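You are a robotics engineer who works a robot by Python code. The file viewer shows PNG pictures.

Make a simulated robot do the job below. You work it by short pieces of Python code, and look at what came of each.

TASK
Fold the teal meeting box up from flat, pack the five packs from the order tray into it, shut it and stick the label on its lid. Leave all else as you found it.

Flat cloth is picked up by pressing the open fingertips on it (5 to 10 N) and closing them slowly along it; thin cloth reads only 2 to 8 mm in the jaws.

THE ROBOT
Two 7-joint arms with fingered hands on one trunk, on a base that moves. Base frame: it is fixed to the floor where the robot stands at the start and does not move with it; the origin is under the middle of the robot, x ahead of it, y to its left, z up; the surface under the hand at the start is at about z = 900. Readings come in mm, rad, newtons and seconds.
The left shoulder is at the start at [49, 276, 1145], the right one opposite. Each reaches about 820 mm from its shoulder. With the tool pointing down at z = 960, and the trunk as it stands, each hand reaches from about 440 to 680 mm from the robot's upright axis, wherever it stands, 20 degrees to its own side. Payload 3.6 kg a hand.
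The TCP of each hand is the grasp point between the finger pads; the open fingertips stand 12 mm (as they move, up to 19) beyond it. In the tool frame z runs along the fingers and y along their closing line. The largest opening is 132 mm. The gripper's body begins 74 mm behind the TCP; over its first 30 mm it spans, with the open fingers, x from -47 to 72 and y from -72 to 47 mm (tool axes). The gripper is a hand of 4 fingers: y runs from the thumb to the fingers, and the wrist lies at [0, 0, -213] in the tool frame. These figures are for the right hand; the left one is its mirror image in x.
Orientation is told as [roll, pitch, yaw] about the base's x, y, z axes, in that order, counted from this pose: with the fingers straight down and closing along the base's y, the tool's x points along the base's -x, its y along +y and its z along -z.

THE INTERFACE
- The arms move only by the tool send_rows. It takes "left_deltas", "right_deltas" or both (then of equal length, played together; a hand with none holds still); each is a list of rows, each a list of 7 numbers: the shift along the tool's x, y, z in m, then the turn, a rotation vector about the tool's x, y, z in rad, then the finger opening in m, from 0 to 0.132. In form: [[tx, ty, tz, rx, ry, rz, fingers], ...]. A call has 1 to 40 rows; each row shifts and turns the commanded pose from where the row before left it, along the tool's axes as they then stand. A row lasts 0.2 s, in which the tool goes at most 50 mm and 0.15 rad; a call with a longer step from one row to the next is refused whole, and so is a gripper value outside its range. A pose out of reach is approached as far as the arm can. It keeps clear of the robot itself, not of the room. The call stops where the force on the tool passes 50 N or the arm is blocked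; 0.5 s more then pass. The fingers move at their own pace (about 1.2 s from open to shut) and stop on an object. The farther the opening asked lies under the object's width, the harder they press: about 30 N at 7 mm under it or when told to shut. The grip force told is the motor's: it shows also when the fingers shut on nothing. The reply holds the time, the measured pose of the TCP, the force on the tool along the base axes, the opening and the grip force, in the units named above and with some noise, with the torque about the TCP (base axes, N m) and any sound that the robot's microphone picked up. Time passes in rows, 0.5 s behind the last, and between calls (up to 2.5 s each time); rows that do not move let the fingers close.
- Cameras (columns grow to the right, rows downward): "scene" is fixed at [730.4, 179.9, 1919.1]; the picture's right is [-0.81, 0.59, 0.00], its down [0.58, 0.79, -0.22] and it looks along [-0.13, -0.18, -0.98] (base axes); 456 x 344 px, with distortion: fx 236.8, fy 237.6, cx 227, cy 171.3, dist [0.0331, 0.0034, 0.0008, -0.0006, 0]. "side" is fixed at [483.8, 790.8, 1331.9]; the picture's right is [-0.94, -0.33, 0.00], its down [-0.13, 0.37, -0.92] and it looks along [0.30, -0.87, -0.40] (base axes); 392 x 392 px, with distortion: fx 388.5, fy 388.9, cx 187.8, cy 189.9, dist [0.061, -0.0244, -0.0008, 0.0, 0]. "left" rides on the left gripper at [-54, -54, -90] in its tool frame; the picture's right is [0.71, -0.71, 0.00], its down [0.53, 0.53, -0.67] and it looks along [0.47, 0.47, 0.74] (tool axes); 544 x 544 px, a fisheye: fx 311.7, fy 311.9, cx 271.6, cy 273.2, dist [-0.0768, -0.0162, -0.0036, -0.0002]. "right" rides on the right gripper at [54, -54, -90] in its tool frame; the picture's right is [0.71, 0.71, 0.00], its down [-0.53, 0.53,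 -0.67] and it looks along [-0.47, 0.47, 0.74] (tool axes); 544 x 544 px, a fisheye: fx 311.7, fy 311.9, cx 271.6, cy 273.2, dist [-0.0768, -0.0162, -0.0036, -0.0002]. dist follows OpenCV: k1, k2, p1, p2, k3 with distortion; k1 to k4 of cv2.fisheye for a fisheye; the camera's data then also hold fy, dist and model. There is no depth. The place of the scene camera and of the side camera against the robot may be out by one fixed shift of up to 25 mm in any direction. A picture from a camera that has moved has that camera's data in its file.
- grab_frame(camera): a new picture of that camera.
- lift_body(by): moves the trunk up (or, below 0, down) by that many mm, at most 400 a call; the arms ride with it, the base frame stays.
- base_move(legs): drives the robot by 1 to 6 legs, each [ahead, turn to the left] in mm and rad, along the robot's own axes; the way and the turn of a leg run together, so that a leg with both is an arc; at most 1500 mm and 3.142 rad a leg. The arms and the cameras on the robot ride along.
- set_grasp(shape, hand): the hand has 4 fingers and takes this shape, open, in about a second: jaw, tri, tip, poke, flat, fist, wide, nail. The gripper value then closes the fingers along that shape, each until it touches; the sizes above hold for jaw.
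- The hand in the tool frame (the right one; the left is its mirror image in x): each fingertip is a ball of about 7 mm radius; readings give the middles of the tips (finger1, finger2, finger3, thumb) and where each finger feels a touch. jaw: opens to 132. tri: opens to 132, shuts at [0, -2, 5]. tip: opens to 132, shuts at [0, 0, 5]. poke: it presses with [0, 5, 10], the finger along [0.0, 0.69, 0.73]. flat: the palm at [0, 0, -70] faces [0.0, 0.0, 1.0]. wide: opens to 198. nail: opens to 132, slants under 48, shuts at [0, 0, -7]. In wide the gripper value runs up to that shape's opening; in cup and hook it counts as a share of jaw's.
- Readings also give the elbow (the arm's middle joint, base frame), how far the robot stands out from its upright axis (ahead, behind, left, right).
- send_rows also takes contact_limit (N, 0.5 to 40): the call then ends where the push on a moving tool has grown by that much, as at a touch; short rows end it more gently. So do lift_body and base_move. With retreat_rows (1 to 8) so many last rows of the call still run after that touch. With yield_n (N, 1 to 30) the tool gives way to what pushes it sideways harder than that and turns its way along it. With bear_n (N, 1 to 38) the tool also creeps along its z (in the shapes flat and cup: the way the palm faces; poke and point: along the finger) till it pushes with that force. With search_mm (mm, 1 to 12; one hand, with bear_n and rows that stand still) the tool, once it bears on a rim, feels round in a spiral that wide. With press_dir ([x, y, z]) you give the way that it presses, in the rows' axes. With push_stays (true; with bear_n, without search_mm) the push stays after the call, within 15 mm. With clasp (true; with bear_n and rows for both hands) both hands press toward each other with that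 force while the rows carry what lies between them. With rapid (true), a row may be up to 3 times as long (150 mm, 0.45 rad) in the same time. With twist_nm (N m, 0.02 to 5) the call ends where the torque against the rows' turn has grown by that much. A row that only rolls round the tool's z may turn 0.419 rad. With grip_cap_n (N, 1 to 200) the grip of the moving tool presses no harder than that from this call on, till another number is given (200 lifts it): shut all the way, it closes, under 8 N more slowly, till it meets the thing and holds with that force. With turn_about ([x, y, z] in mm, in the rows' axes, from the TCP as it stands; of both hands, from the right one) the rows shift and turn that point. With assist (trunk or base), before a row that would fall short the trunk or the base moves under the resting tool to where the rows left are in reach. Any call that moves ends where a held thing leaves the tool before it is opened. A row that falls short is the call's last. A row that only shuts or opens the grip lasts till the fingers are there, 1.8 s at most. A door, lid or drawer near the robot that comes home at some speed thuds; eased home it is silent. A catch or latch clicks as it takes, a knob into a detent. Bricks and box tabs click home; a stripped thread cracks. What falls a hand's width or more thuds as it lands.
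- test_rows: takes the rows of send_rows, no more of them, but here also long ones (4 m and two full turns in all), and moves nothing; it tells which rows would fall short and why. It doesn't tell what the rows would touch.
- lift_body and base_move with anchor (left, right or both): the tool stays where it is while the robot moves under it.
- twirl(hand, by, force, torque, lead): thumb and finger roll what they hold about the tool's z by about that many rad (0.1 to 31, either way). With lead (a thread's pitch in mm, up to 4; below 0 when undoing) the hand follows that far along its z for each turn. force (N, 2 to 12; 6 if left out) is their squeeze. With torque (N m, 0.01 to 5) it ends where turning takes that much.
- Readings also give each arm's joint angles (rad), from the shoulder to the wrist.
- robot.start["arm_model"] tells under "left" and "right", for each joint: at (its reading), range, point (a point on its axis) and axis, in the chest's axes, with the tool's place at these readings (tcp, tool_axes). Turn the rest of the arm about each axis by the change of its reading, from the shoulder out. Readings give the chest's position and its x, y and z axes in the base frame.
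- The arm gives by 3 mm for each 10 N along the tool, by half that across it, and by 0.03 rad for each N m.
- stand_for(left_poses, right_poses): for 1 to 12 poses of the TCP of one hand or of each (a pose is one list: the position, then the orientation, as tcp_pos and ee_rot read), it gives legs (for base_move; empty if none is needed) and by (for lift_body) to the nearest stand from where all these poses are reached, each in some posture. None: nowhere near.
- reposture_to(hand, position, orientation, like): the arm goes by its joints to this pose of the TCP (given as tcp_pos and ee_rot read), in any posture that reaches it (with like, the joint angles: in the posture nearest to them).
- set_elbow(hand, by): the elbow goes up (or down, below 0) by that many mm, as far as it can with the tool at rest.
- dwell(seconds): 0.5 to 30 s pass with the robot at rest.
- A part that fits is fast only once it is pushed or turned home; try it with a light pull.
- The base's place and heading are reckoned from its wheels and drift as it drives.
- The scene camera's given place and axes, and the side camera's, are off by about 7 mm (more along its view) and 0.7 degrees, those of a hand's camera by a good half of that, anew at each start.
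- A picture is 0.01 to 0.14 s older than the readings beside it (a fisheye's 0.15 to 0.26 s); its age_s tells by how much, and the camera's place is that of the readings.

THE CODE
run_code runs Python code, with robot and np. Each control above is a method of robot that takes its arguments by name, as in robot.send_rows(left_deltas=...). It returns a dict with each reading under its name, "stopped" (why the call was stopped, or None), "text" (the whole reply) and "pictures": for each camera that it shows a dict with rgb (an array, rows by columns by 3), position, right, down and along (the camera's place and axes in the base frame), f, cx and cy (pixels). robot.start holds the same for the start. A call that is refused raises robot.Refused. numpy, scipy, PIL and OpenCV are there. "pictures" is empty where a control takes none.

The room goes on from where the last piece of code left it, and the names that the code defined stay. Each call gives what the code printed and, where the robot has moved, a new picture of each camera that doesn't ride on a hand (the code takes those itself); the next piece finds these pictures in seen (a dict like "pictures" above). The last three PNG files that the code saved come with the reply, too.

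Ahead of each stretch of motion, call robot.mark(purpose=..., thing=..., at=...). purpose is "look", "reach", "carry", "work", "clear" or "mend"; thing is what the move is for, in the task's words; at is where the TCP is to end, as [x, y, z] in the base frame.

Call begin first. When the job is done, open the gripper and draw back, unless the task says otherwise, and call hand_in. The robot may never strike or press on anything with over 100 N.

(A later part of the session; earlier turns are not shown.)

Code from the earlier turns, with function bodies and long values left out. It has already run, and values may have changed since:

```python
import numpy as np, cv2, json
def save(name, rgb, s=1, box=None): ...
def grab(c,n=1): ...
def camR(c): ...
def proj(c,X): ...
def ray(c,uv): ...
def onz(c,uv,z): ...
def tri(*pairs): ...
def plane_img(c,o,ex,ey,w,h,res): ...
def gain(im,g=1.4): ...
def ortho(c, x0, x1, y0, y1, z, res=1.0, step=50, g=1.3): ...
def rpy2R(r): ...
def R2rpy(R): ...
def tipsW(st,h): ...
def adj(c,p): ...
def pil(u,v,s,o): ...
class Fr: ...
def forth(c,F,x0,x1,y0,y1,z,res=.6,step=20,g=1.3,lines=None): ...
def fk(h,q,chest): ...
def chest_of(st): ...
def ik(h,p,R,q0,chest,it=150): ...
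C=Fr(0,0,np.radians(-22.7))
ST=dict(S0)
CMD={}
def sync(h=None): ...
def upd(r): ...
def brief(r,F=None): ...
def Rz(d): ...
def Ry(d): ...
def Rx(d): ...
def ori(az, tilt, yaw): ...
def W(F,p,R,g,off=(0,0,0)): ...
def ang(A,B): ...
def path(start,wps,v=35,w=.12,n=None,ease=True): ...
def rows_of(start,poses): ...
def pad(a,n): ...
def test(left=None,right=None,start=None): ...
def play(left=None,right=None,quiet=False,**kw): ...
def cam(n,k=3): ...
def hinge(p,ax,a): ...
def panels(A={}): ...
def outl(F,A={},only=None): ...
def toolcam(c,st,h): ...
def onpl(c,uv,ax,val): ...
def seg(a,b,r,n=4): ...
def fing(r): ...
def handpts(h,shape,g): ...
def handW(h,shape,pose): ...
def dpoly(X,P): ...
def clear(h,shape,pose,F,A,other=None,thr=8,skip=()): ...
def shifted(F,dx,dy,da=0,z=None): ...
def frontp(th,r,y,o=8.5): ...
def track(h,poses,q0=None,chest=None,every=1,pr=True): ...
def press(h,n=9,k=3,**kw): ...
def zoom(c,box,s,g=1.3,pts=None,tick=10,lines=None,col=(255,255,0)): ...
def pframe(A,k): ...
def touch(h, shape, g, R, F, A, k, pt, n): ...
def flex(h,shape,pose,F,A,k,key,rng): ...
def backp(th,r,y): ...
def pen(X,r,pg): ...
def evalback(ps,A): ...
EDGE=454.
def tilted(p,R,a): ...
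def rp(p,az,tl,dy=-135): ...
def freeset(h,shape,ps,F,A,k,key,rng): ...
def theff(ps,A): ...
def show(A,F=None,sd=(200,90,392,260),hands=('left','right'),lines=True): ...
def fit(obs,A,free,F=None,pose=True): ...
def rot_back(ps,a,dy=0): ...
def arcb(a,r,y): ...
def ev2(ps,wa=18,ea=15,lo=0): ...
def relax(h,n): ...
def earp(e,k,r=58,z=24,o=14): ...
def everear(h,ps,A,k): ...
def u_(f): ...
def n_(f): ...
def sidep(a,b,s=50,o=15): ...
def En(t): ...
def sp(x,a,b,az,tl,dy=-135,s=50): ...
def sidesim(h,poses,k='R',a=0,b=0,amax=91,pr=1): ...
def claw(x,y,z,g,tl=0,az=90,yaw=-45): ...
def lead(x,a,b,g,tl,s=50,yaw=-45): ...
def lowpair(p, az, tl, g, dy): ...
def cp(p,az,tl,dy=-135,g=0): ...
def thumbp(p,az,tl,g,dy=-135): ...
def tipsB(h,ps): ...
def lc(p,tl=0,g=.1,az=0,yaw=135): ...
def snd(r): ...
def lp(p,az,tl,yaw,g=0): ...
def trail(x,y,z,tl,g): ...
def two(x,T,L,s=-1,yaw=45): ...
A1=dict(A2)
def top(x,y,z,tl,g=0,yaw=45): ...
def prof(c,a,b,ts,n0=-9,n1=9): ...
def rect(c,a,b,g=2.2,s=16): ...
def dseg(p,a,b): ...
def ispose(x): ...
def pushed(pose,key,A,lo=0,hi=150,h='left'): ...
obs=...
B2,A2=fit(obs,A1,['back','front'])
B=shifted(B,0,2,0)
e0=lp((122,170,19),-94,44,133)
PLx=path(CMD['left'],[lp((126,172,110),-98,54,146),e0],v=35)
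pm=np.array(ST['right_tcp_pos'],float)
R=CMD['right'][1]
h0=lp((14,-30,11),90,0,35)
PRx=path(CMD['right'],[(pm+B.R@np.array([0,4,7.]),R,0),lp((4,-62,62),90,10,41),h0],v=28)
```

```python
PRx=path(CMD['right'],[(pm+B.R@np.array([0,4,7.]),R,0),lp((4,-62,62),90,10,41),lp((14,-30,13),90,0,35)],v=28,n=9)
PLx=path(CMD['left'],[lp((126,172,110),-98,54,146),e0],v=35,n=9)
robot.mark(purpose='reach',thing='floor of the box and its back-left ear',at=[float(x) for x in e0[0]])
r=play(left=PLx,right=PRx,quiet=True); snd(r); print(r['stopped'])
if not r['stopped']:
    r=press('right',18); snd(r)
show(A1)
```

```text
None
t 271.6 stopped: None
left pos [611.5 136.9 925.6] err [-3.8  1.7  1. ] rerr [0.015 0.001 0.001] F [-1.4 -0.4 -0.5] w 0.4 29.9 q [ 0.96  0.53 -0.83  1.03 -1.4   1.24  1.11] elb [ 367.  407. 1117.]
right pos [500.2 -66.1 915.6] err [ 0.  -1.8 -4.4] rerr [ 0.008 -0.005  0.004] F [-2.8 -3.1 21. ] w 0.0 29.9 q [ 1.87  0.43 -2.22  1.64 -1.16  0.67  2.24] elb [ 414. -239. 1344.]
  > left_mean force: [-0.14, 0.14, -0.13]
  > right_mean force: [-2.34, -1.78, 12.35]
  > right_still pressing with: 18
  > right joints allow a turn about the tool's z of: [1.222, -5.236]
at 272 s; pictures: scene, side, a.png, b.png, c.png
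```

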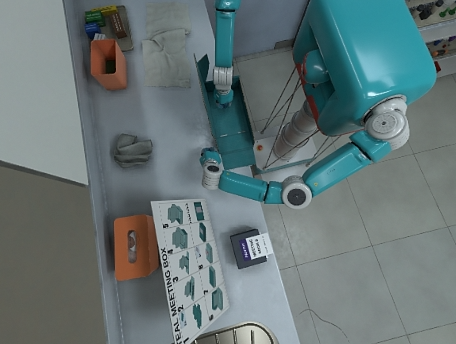

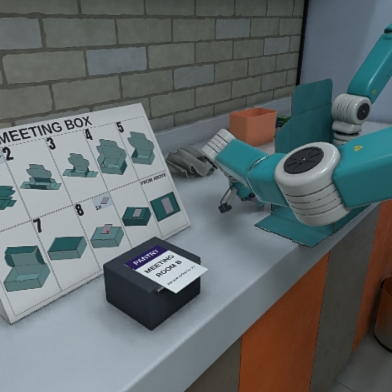

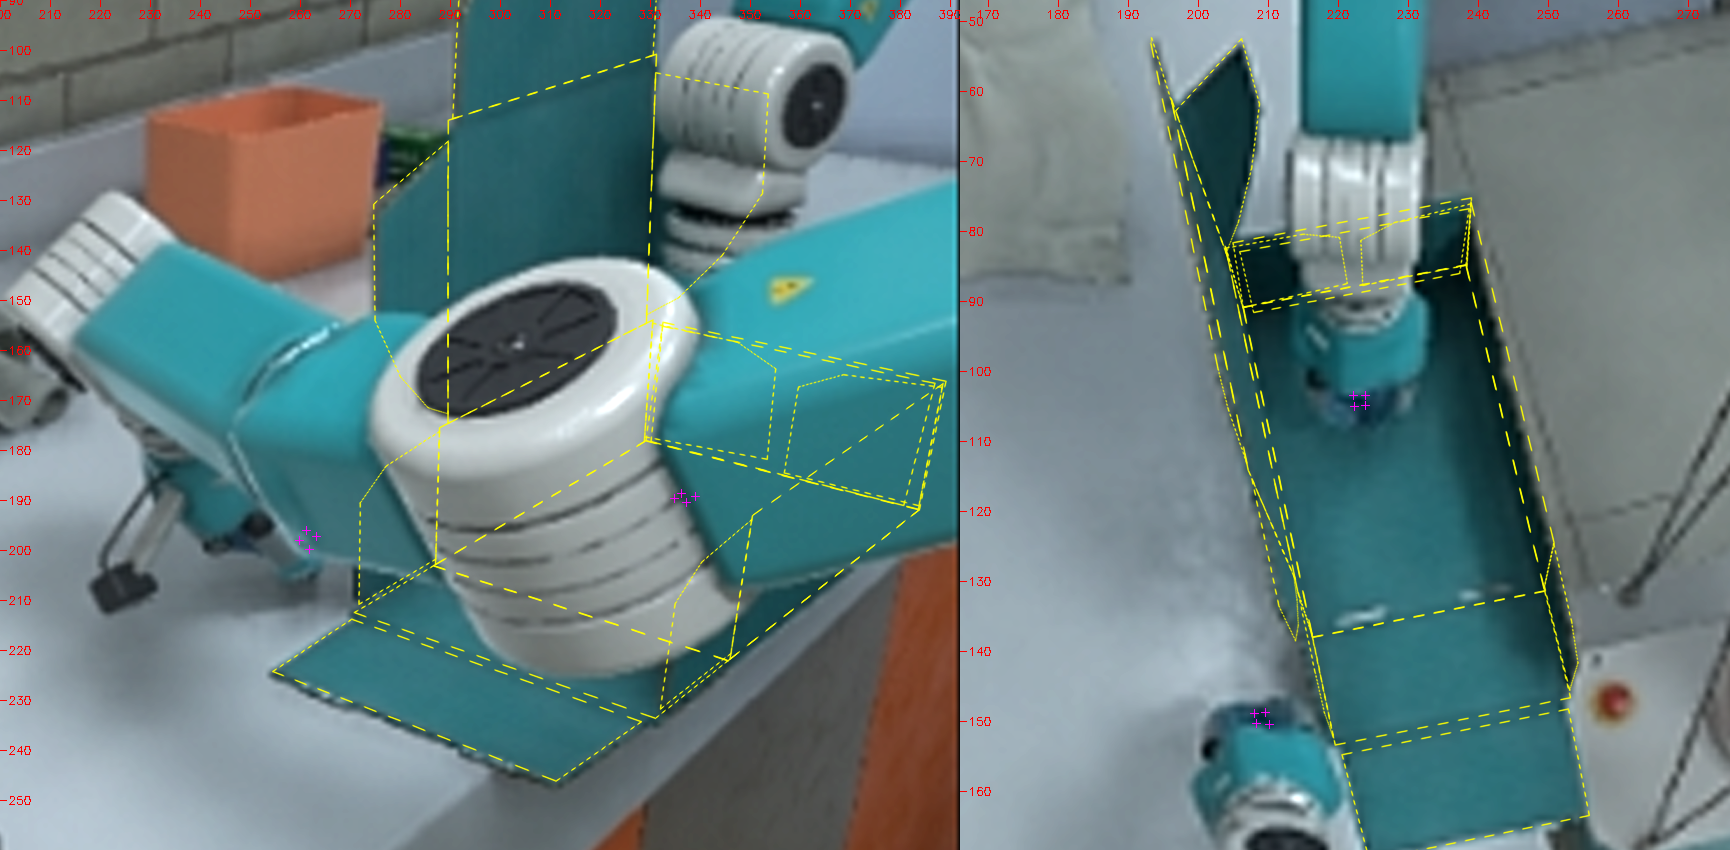

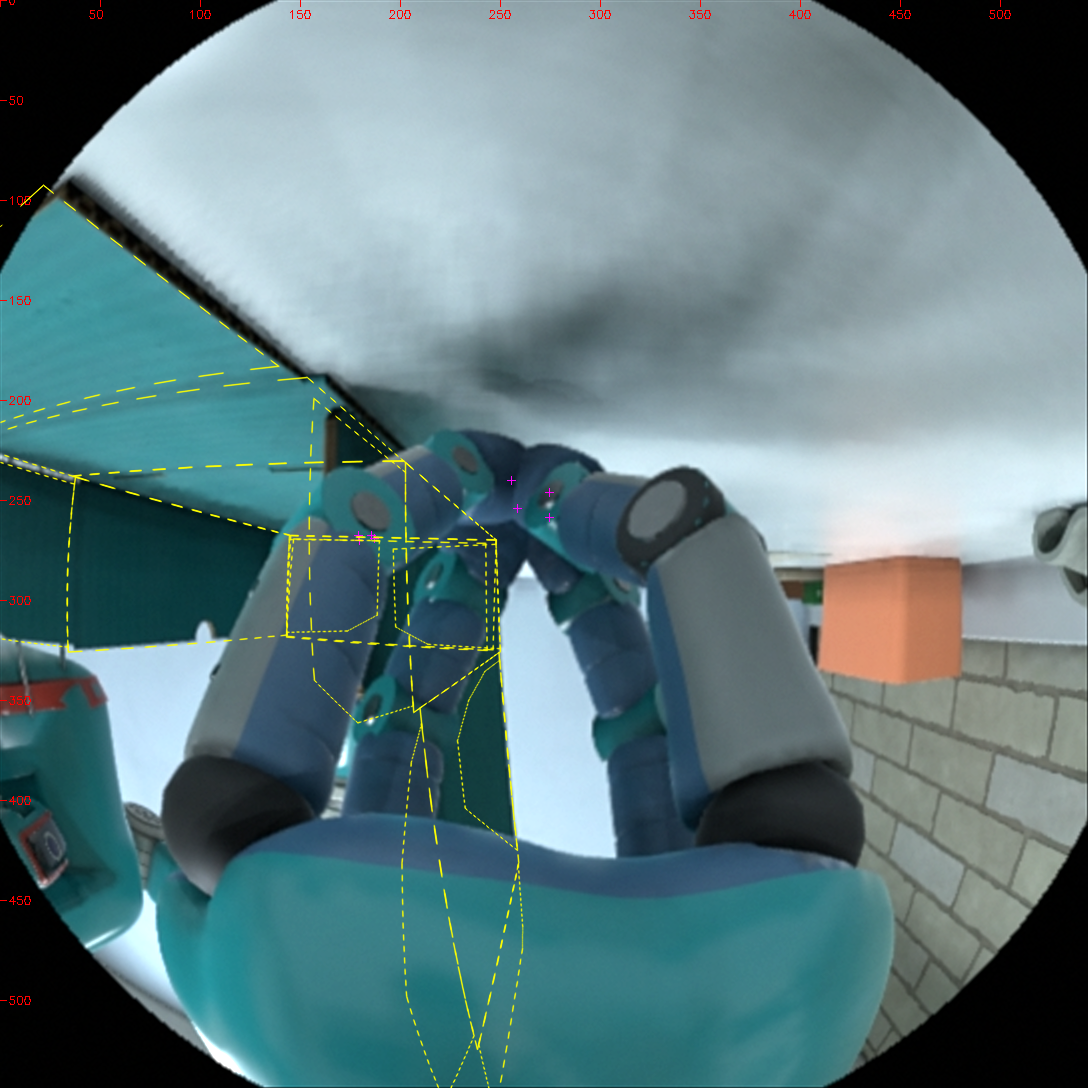

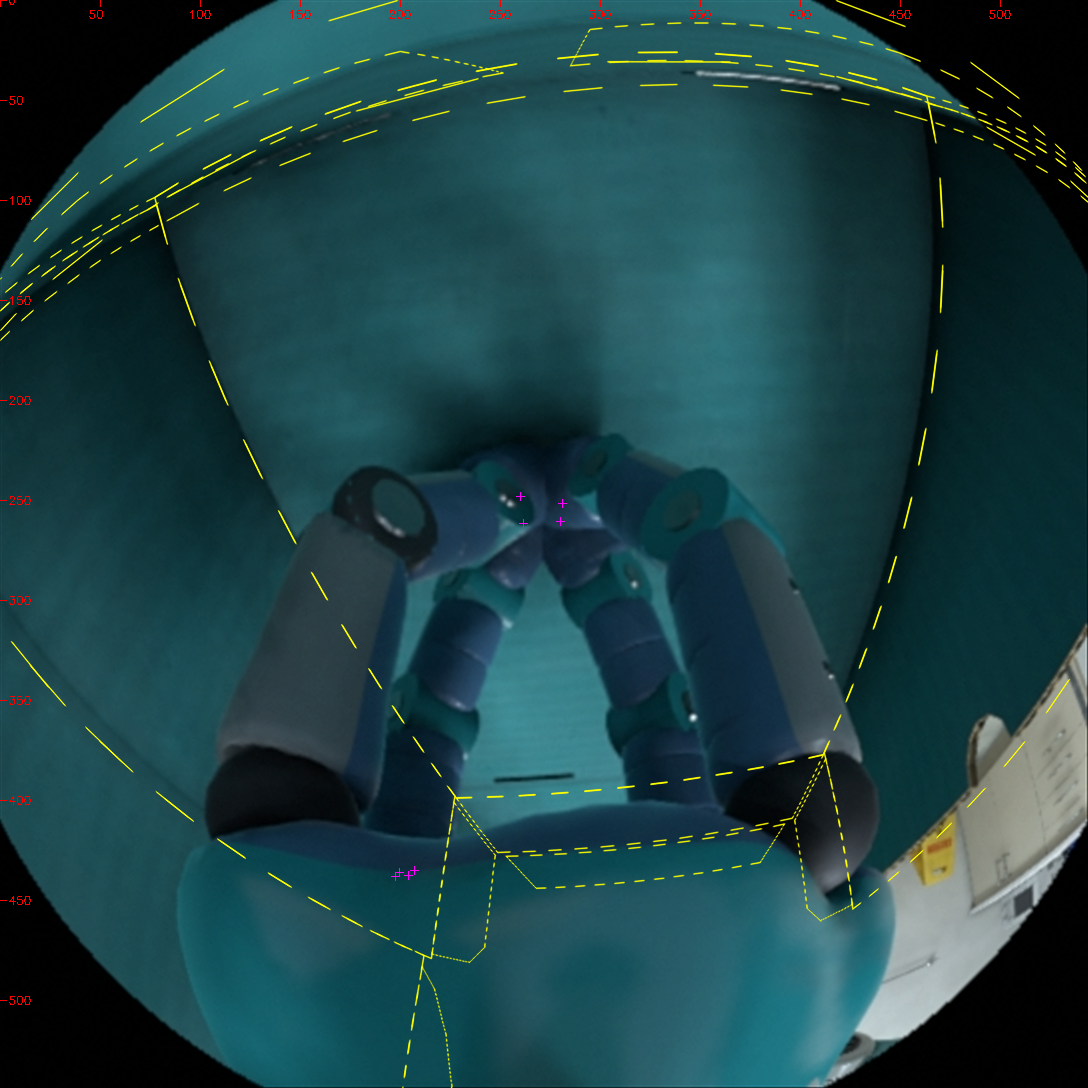

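```python
B=shifted(B,1.5,1,0)
def earw(k,es,az):
    return [lp(earp(e,k,54,19,14),az,44,az+225) for e in es]
sb=earw('ebL',(0,30,60,90,124),-92)
PB=path(CMD['left'],sb,v=18)
for p in PB: print(B.l(p[0]).round(),pushed(p,'ebL',A1),clear('left','jaw',p,B,A1,other=('right','jaw',CMD['right']),thr=5,skip=('ebL',)))
sf=earw('efL',(0,30,60,90,122),-88)
via=[lp((14,150,24),-91,44,134),lp((-25,205,26),-90,44,135),lp((-80,212,24),-88,44,137),lp((-112,190,20),-88,44,137),lp((-108,171,19),-88,44,137)]
PV=path(sb[-1],via,v=30)
for p in PV: print(B.l(p[0]).round(),clear('left','jaw',p,B,{**A1,'ebL':95},thr=8))
test(left=PB+PV+path(via[-1],sf,v=18))
```

```text
[112. 173.  23.] None {}
[ 95. 173.  23.] (np.float64(11.0), 'f1', [77.0, 181.0, 57.0]) {}
[ 78. 174.  23.] (np.float64(24.0), 'f1', [59.0, 182.0, 57.0]) {}
[ 61. 174.  23.] (np.float64(36.0), 'f1', [42.0, 181.0, 57.0]) {}
[ 46. 165.  23.] (np.float64(49.0), 'tip1', [41.0, 159.0, 22.0]) {}
[ 32. 155.  23.] (np.float64(65.0), 'tip1', [27.0, 149.0, 22.0]) {}
[ 23. 141.  23.] (np.float64(80.0), 'tip1', [18.0, 134.0, 22.0]) {}
[ 20. 124.  23.] (np.float64(98.0), 'tip2', [25.0, 117.0, 22.0]) {}
[ 21. 107.  23.] (np.float64(116.0), 'tip2', [26.0, 100.0, 22.0]) {}
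[ 23. 101.  23.] (np.float64(122.0), 'tip2', [27.0, 94.0, 22.0]) {}
[ 22. 114.  24.] {'ebL': (-7, 'f2')}
[ 19. 141.  27.] {}
[  8. 165.  28.] {}
[ -7. 188.  29.] {}
[-25. 208.  30.] {}
[-49. 218.  29.] {}
[-76. 217.  28.] {}
[-100.  204.   26.] {}
[-111.  183.   23.] {}
[-108.  174.   23.] {'efL': (5, 'f2')}
TEST 29 every row is in reach
left fingertips at the last pose, as now bent (base frame): [[456.0, -114.0, 921.0], [455.0, -120.0, 925.0], [461.0, -124.0, 926.0], [462.0, -118.0, 922.0]]
at 272 s; pictures: scene, side
```

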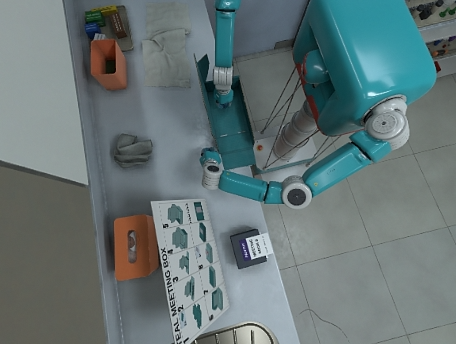

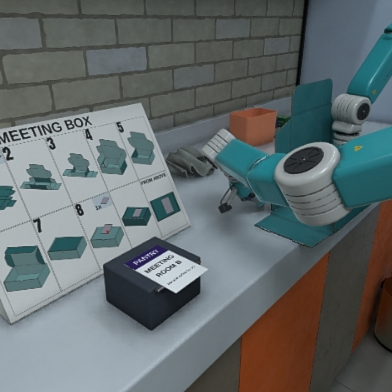

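```python
robot.mark(purpose='work',thing='back-left ear of the box',at=[float(x) for x in sb[-1][0]])
r=play(left=PB+[PB[-1]]); snd(r)
if not r['stopped']:
    c=cam('scene',3); u,v=np.round(proj(c,B.w([30,100,40]))); im0=zoom(c,(u-45,v-45,u+45,v+45),8,lines=outl(B,{**A1,'ebL':122}))
    robot.mark(purpose='reach',thing='front-left ear of the box',at=[float(x) for x in via[-1][0]])
    r=play(left=PV); snd(r)
    A1['ebL']=95; show(A1); save('c.png',im0)
```

```text
t 274.9 stopped: None
left pos [513.4  66.9 926.6] err [-1.3 -0.2  2. ] rerr [ 0.012 -0.     0.001] F [-0.4  1.1 -0.5] w 0.4 29.6 q [ 0.82  0.6  -0.92  1.58 -1.62  1.04  1.54] elb [ 336.  431. 1088.]
right pos [500.2 -66.1 915.6] err [0. 0. 0.] rerr [-0.     0.    -0.002] F [-1.3 -3.4 17. ] w 0.0 29.8 q [ 1.87  0.43 -2.22  1.64 -1.16  0.67  2.24] elb [ 414. -239. 1344.]
  > left_touch: [-, -, [25.5, 1.3, -1.9], -]
  > right_still pressing with: 18
  > left joints allow a turn about the tool's z of: [4.538, -1.396]
t 277.4 stopped: None
left pos [386.1 147.5 927.7] err [-0.7  2.3  3.1] rerr [0.018 0.001 0.002] F [ 0.3  0.1 -0.4] w 0.4 30.3 q [ 0.48  0.95 -0.85  2.17 -1.8   0.97  1.78] elb [ 236.  541. 1086.]
right pos [500.2 -66.  915.6] err [0.1 0.1 0. ] rerr [-0.     0.    -0.002] F [-1.9 -3.5 17.1] w 0.0 30.1 q [ 1.87  0.43 -2.21  1.64 -1.16  0.67  2.24] elb [ 412. -242. 1347.]
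  > right_still pressing with: 18
  > left joints allow a turn about the tool's z of: [4.887, -1.222]
at 277 s; pictures: scene, side, a.png, b.png, c.png
```

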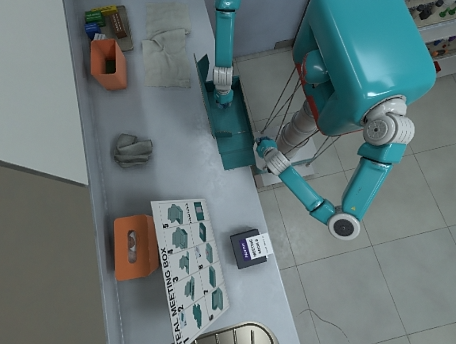

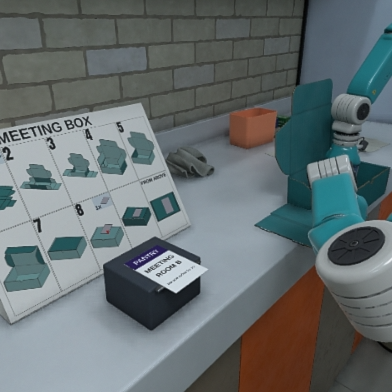

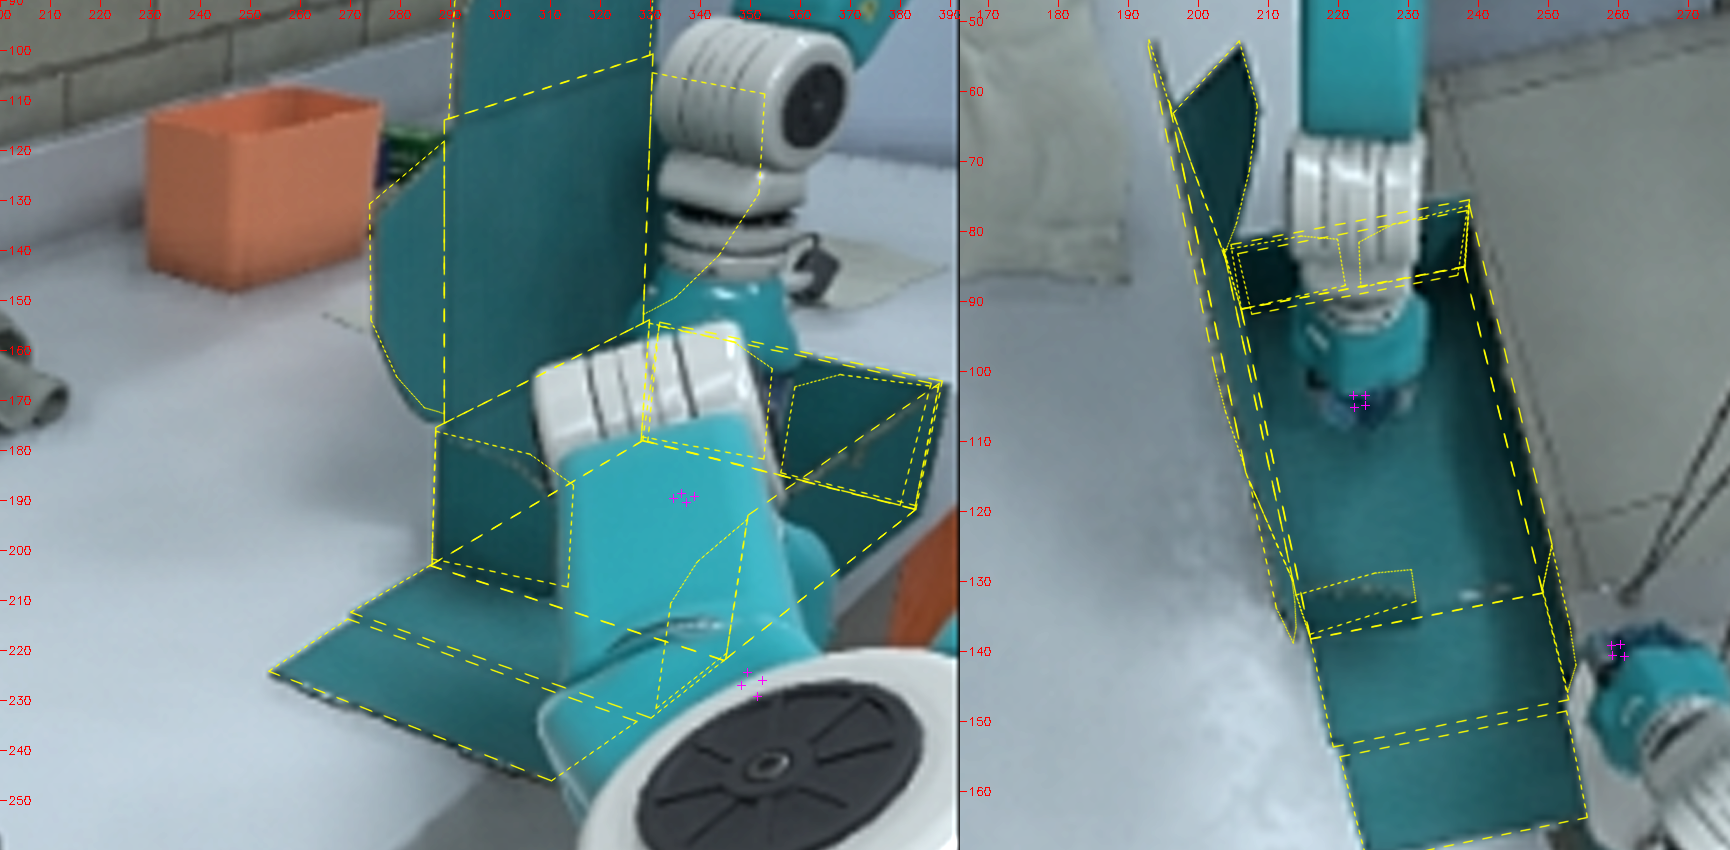

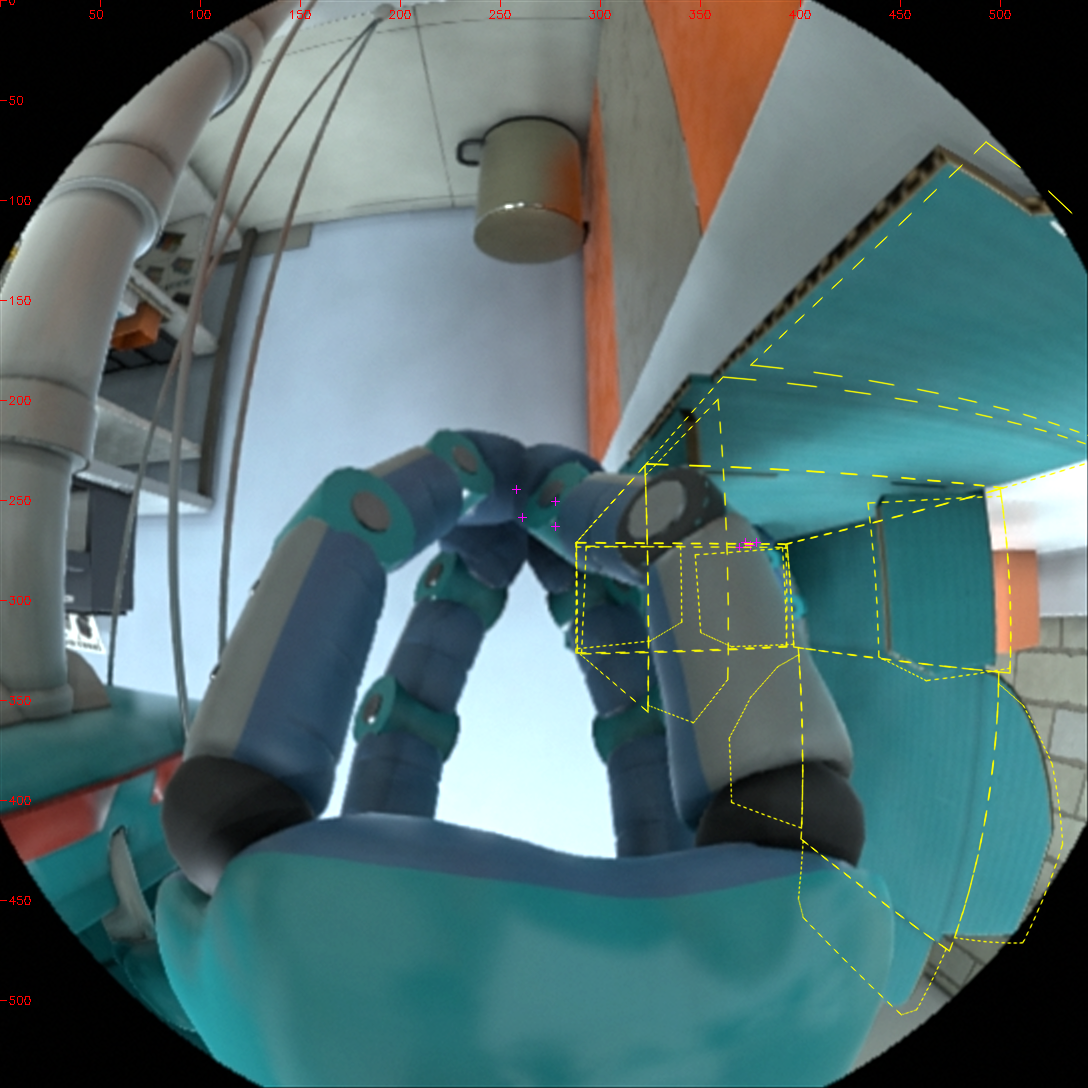

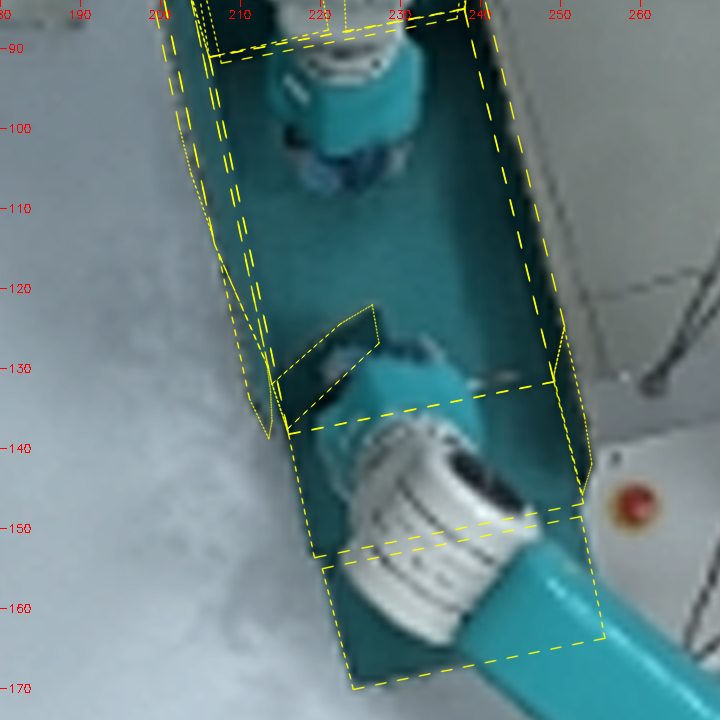

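```python
A1['ebL']=85
sf=earw('efL',(0,30,60,90,124),-88)
PF=path(CMD['left'],sf,v=18)
def lq(p,az,tl,g=0): return lp(p,az,tl,az+225,g)
print('edge x at y=235',EDGE-C.l(B.w([0,235,0]))[0])
vs=[lq((-30,150,28),-85,45),lq((-72,212,30),-68,52),lq((-100,250,5),-52,68),lq((-92,258,-28),-46,79),lq((-60,234,-31),-45,80)]
PS=path(sf[-1],vs,v=30)
for p in PS: print(B.l(p[0]).round(),clear('left','jaw',p,B,{**A1,'efL':88},thr=12))
def side_a(pose,A,b=0):
    P,l=handW('left','jaw',pose); X=B.l(P[:,:3])
    for a in np.arange(110,-1,-1.):
        pn=panels({**A,'outL':min(a,90),'inL':b+max(0,a-90)*2.5})
        for k in('inL','outL'):
            d=dpoly(X,pn[k])-P[:,3]-1.2
            if d.min()<0: i=d.argmin(); return a,k,str(l[i]),X[i].round().tolist()
def mir(y,z): return (-y,z)
sw=[lq((-59,236,0),-46,79),lq((-50,236,36),-52,75),lq((-36,216,76),-64,69),lq((-25,184,106),-78,63),lq((-20,146,122),-88,58)]
PW=path(vs[-1],sw,v=22)
for p in PW: print(B.l(p[0]).round(),side_a(p,A1,6),clear('left','jaw',p,B,{**A1,'efL':88},thr=10,skip=('inL','outL')))
test(left=PF+PS+PW)
```

```text
edge x at y=235 -42.90147702502975
[-23. 115.  26.] {'floor': (10, 'tip3'), 'efL': (-8, 'f1'), 'ebL': (4, 'f2'), 'outL': (11, 'tip3')}
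[-26. 142.  31.] {'efL': (9, 'tip1')}
[-38. 168.  32.] {}
[-54. 190.  33.] {}
[-67. 208.  33.] {}
[-79. 223.  32.] {}
[-90. 237.  27.] {}
[-99. 248.  18.] {}
[-103.  254.    7.] {}
[-102.  257.  -10.] {}
[-93. 261. -28.] {}
[-71. 244. -30.] {'inL': (3, 'f2')}
[-63. 237. -30.] {'inL': (-3, 'f2'), 'counter': (6, 'tip2')}
[-64. 238. -20.] (np.float64(1.0), 'inL', 'f2', [-69.0, 270.0, 4.0]) {'counter': (6, 'tip2')}
[-62. 240.   1.] (np.float64(9.0), 'inL', 'f2', [-67.0, 271.0, 25.0]) {'counter': (6, 'tip3')}
[-58. 240.  22.] (np.float64(16.0), 'inL', 'f1', [-78.0, 245.0, 38.0]) {}
[-52. 239.  42.] (np.float64(26.0), 'inL', 'f1', [-76.0, 246.0, 63.0]) {}
[-45. 232.  60.] (np.float64(35.0), 'inL', 'f1', [-73.0, 241.0, 87.0]) {}
[-38. 221.  77.] (np.float64(42.0), 'inL', 'f1', [-64.0, 231.0, 105.0]) {}
[-33. 208.  92.] (np.float64(50.0), 'inL', 'tip1', [-35.0, 200.0, 94.0]) {}
[-28. 194. 104.] (np.float64(58.0), 'inL', 'tip1', [-31.0, 186.0, 107.0]) {}
[-23. 177. 115.] (np.float64(67.0), 'inL', 'tip1', [-27.0, 169.0, 117.0]) {}
[-21. 157. 123.] (np.float64(76.0), 'inL', 'tip1', [-25.0, 150.0, 124.0]) {}
[-20. 150. 125.] (np.float64(79.0), 'inL', 'tip1', [-25.0, 143.0, 126.0]) {}
TEST 33 every row is in reach
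left fingertips at the last pose, as now bent (base frame): [[477.0, -75.0, 1024.0], [476.0, -80.0, 1029.0], [482.0, -83.0, 1030.0], [483.0, -78.0, 1025.0]]
at 277 s; pictures: scene, side
```

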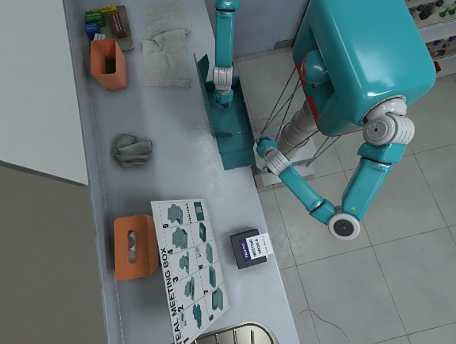

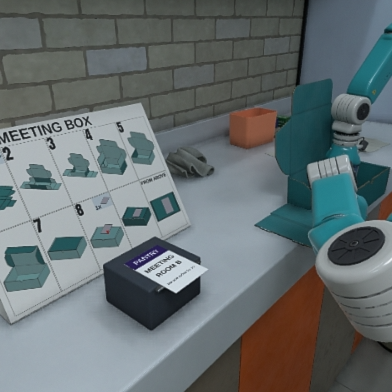

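```python
robot.mark(purpose='work',thing='front-left ear of the box',at=[float(x) for x in sf[-1][0]])
r=play(left=PF+[PF[-1]]); snd(r)
if not r['stopped']:
    vs=[lq((-30,150,28),-85,45),lq((-72,212,30),-68,52),lq((-102,252,3),-52,68),lq((-94,258,-32),-46,79),lq((-74,246,-39),-45,80)]
    PS=path(sf[-1],vs,v=32)
    robot.mark(purpose='reach',thing='left side panel of the box',at=[float(x) for x in vs[-1][0]])
    r=play(left=PS); snd(r)
    A1['efL']=87; show(A1)
```

```text
t 279.5 stopped: None
left pos [469.4  69.9 926.9] err [-0.3  1.2  2.3] rerr [0.018 0.001 0.002] F [ 0.3  1.9 -0.3] w 0.4 30.0 q [ 0.72  0.66 -0.91  1.82 -1.79  1.02  1.77] elb [ 309.  458. 1073.]
right pos [500.2 -66.  915.6] err [0.1 0.1 0. ] rerr [-0.     0.    -0.002] F [-1.9 -2.7 18.1] w 0.0 30.0 q [ 1.87  0.43 -2.21  1.64 -1.16  0.67  2.24] elb [ 412. -242. 1347.]
  > left_touch: [-, [0.8, 23.1, -3.2], -, -]
  > right_still pressing with: 18
  > left joints allow a turn about the tool's z of: [4.712, -1.571]
t 282.4 stopped: None
left pos [418.4 219.9 868.3] err [-1.5  0.8  4.4] rerr [0.015 0.004 0.003] F [ 0.1 -1.2  0.2] w 0.4 30.6 q [ 0.11  1.03 -1.07  1.92 -2.02 -0.35  1.9 ] elb [ 129.  563. 1070.]
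right pos [500.3 -65.8 915.6] err [0.1 0.3 0. ] rerr [ 0.001 -0.002 -0.002] F [-1.4 -2.7 16.7] w 0.0 30.0 q [ 1.87  0.43 -2.22  1.64 -1.16  0.67  2.24] elb [ 411. -241. 1345.]
  > right_still pressing with: 18
  > left joints allow a turn about the tool's z of: [5.585, -1.222]
at 282 s; pictures: scene, side, a.png, b.png, c.png
```

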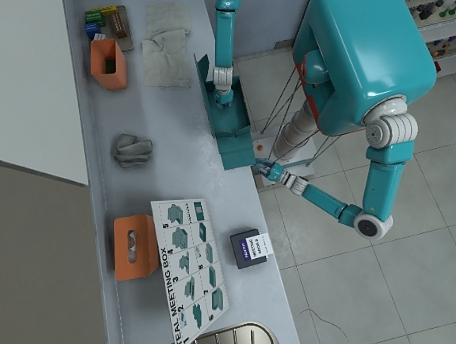

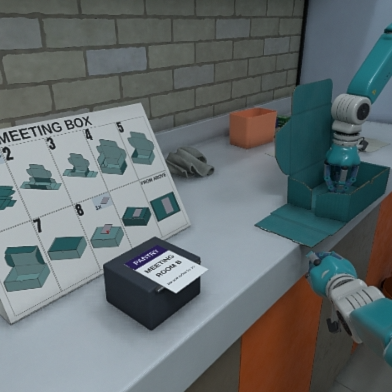

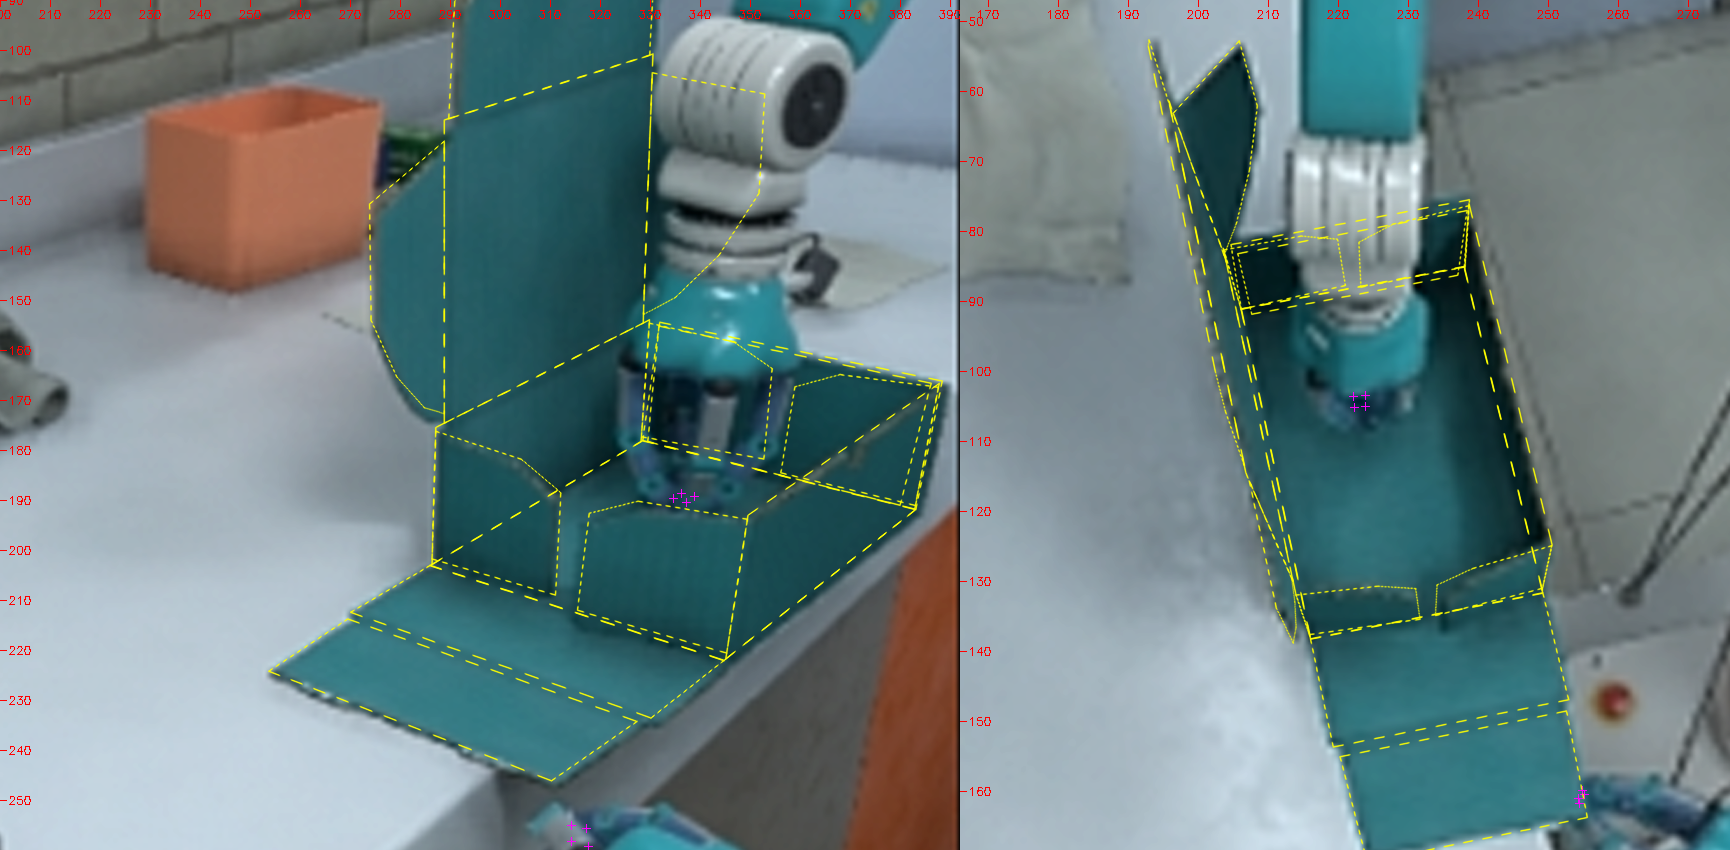

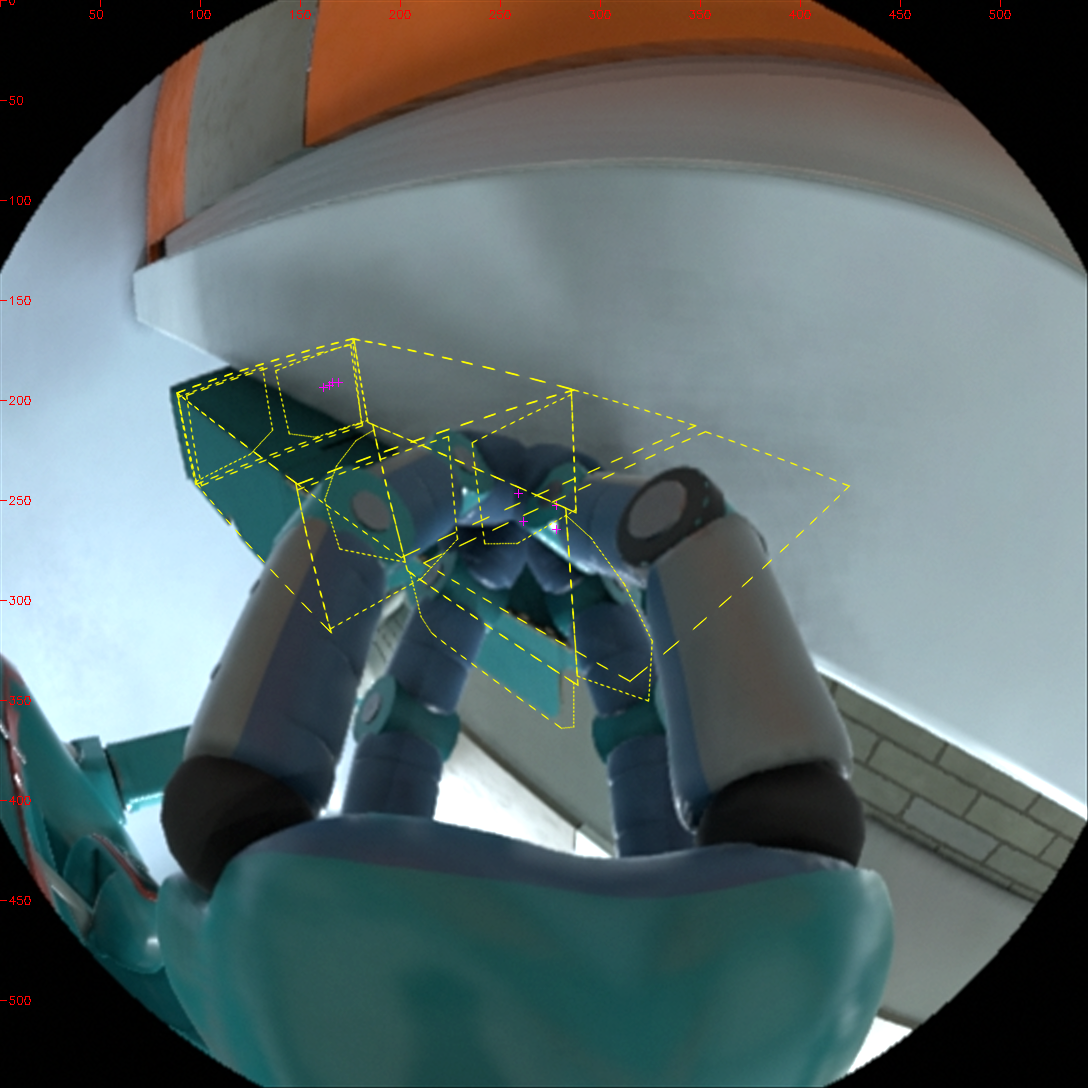

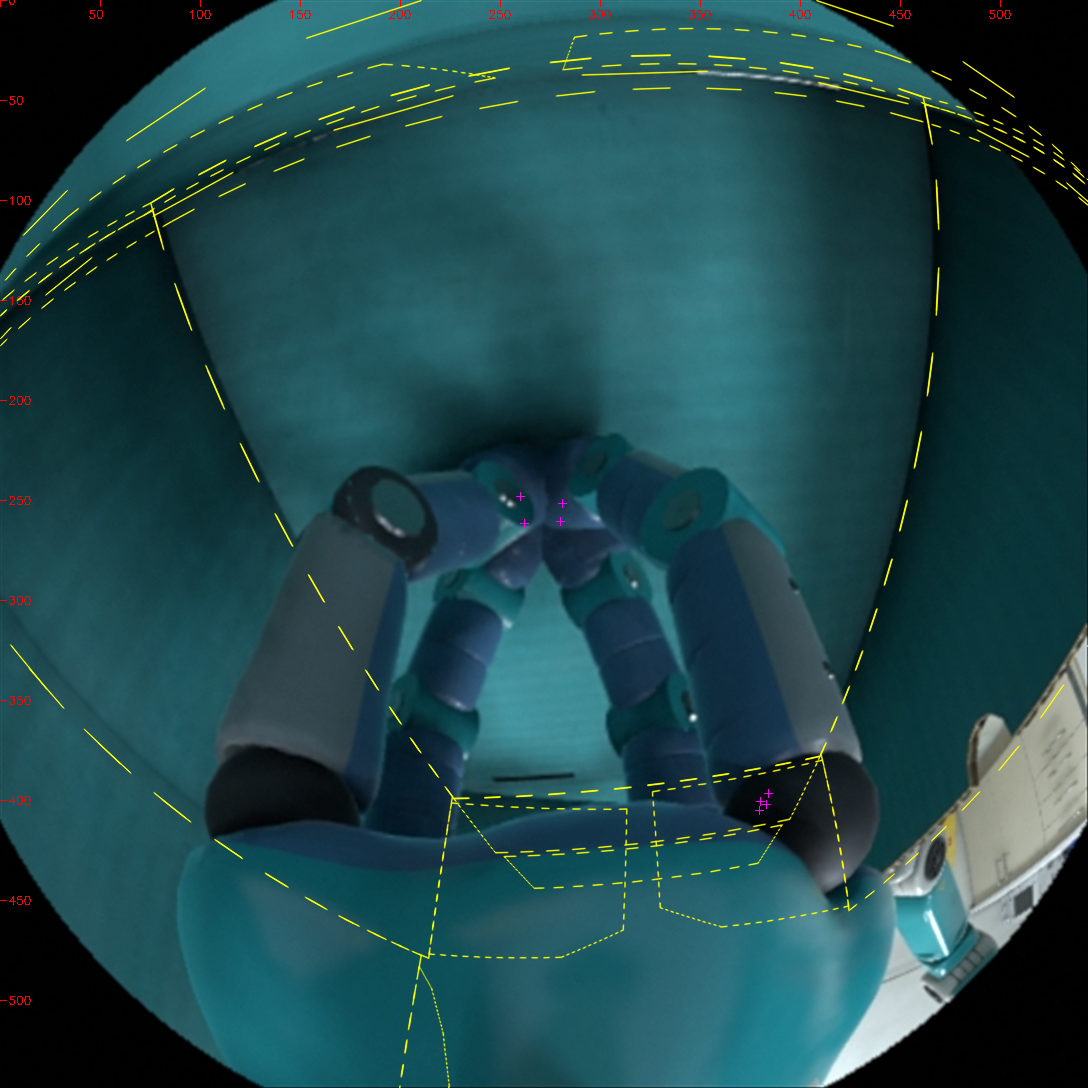

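```python
c=cam('side',8); save('a.png',zoom(c,(275,165,365,235),14,g=2.0,lines=None))
def lL(x,a,b,s,g,tl,az=-90,o=8.4):
    y,z=sidep(a,b,s,o); hs=(g*500+7)/np.sqrt(2); t=np.radians(tl)
    return lp((x,-(y-hs*np.cos(t)),z-hs*np.sin(t)),az,tl,az+225,g)
def roll(x,b,s,g,yT=-126.6):
    L=sidep(90,b,s,8.4); sep=(g*500+7)*np.sqrt(2); dz=np.sqrt(max(sep**2-(L[0]-yT)**2,0))
    return two(x,(yT,L[1]-dz),L,s=1)
X0=-19
up=[lq((-60,234,-35),-45,80),lq((-59,236,0),-46,79),lq((-50,236,36),-52,75),lq((-36,216,76),-64,69),
    lL(-25,62,8,44,.01,64,-78),lL(X0,80,14,43,.05,64,-88),lL(X0,88,24,42,.076,66)]
ro=[roll(X0,b,s,.076) for b,s in((42,42),(60,41),(90,40),(112,40))]
dn=[two(X0,(-126.6,55),sidep(90,135,36,8.4),s=1),two(X0,(-126.6,49),sidep(90,155,31,8.4),s=1),two(X0,(-126.6,47),sidep(90,170,28,8.4),s=1)]
def angles(pose,A,h='left'):
    # outer wall angle allowed by the trailing fingers, fold of the inner panel forced by the leading ones (outer at 90)
    P,l=handW(h,'jaw',pose); X=B.l(P[:,:3]); o={}
    d=dpoly(X,panels({**A,'outL':90,'inL':90})['outL'])-P[:,3]-1.2; o['gap_out']=(round(float(d.min()),1),str(l[d.argmin()]))
    for b in np.arange(180,-1,-2.):
        d=dpoly(X,panels({**A,'outL':90,'inL':b})['inL'])-P[:,3]-1.2
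        if d.min()<0 and (b<176 or d.min()<-0.1): o['b']=(b,str(l[d.argmin()])); break
    return o
for p in up[4:]+ro+dn:
    print(tipsB('left',p)[[0,1]].tolist(),round(p[2],3),'tl',round(np.degrees(np.arccos(-p[1][2,2]))),angles(p,A1),side_a(p,A1,8),clear('left','jaw',p,B,A1,other=('right','jaw',CMD['right']),thr=10,skip=('inL','outL','efL','ebL')))
PU=path(CMD['left'],up,v=22); PRo=path(up[-1],ro+dn,v=10,w=.07)
test(left=PU+PRo); print(len(PU),len(PRo))
```

```text
[[-34.0, 184.0, 94.0], [-33.0, 176.0, 109.0]] 0.01 tl 64 {'gap_out': (60.6, 'tip1')} (np.float64(62.0), 'inL', 'tip1', [-33.0, 176.0, 109.0]) {}
[[-42.0, 155.0, 82.0], [-41.0, 136.0, 122.0]] 0.05 tl 64 {'gap_out': (30.3, 'tip0')} (np.float64(82.0), 'inL', 'tip1', [-41.0, 136.0, 122.0]) {}
[[-51.0, 137.0, 64.0], [-51.0, 111.0, 122.0]] 0.076 tl 66 {'gap_out': (11.1, 'tip0'), 'b': (np.float64(18.0), 'tip1')} (np.float64(94.0), 'inL', 'tip1', [-51.0, 111.0, 122.0]) {}
[[-51.0, 127.0, 62.0], [-51.0, 94.0, 116.0]] 0.076 tl 59 {'gap_out': (0.4, 'tip3'), 'b': (np.float64(40.0), 'tip1')} (np.float64(103.0), 'inL', 'tip1', [-51.0, 94.0, 116.0]) {}
[[-51.0, 127.0, 60.0], [-51.0, 83.0, 107.0]] 0.076 tl 47 {'gap_out': (0.4, 'tip0'), 'b': (np.float64(58.0), 'tip1')} (np.float64(110.0), 'inL', 'tip1', [-51.0, 83.0, 107.0]) {}
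[[-51.0, 127.0, 52.0], [-51.0, 73.0, 86.0]] 0.076 tl 33 {'gap_out': (0.4, 'tip0'), 'b': (np.float64(88.0), 'tip1')} (np.float64(110.0), 'inL', 'f1', [-51.0, 82.0, 100.0]) {}
[[-51.0, 127.0, 37.0], [-51.0, 72.0, 70.0]] 0.076 tl 31 {'gap_out': (0.4, 'tip0'), 'b': (np.float64(110.0), 'tip1')} (np.float64(110.0), 'inL', 'f1', [-55.0, 82.0, 96.0]) {}
[[-42.0, 127.0, 55.0], [-42.0, 80.0, 56.0]] 0.052 tl 1 {'gap_out': (0.3, 'f0'), 'b': (np.float64(134.0), 'tip1')} (np.float64(110.0), 'inL', 'f1', [-51.0, 73.0, 108.0]) {}
[[-37.0, 127.0, 49.0], [-37.0, 90.0, 50.0]] 0.037 tl 2 {'gap_out': (0.3, 'f0'), 'b': (np.float64(154.0), 'tip2')} (np.float64(110.0), 'inL', 'f1', [-48.0, 81.0, 101.0]) {}
[[-33.0, 127.0, 47.0], [-33.0, 98.0, 47.0]] 0.027 tl 1 {'gap_out': (0.2, 'f0'), 'b': (np.float64(168.0), 'tip1')} (np.float64(110.0), 'inL', 'f2', [8.0, 86.0, 98.0]) {}
TEST 33 left hand would fall short: row 22, 25, 26, 27, 28, 29, 30, 31 (row 22: joint 3, 7 at its end (1 is at the shoulder); short by 4.0 mm and 0.052 rad; another posture of the arm reaches the last pose; with assist the robot looks for a place from which the rows are in reach)
left fingertips at the last pose, as now bent (base frame): [[465.0, -103.0, 952.0], [463.0, -110.0, 951.0], [469.0, -114.0, 951.0], [470.0, -107.0, 952.0]]
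13 20
at 282 s; pictures: scene, side, a.png
```

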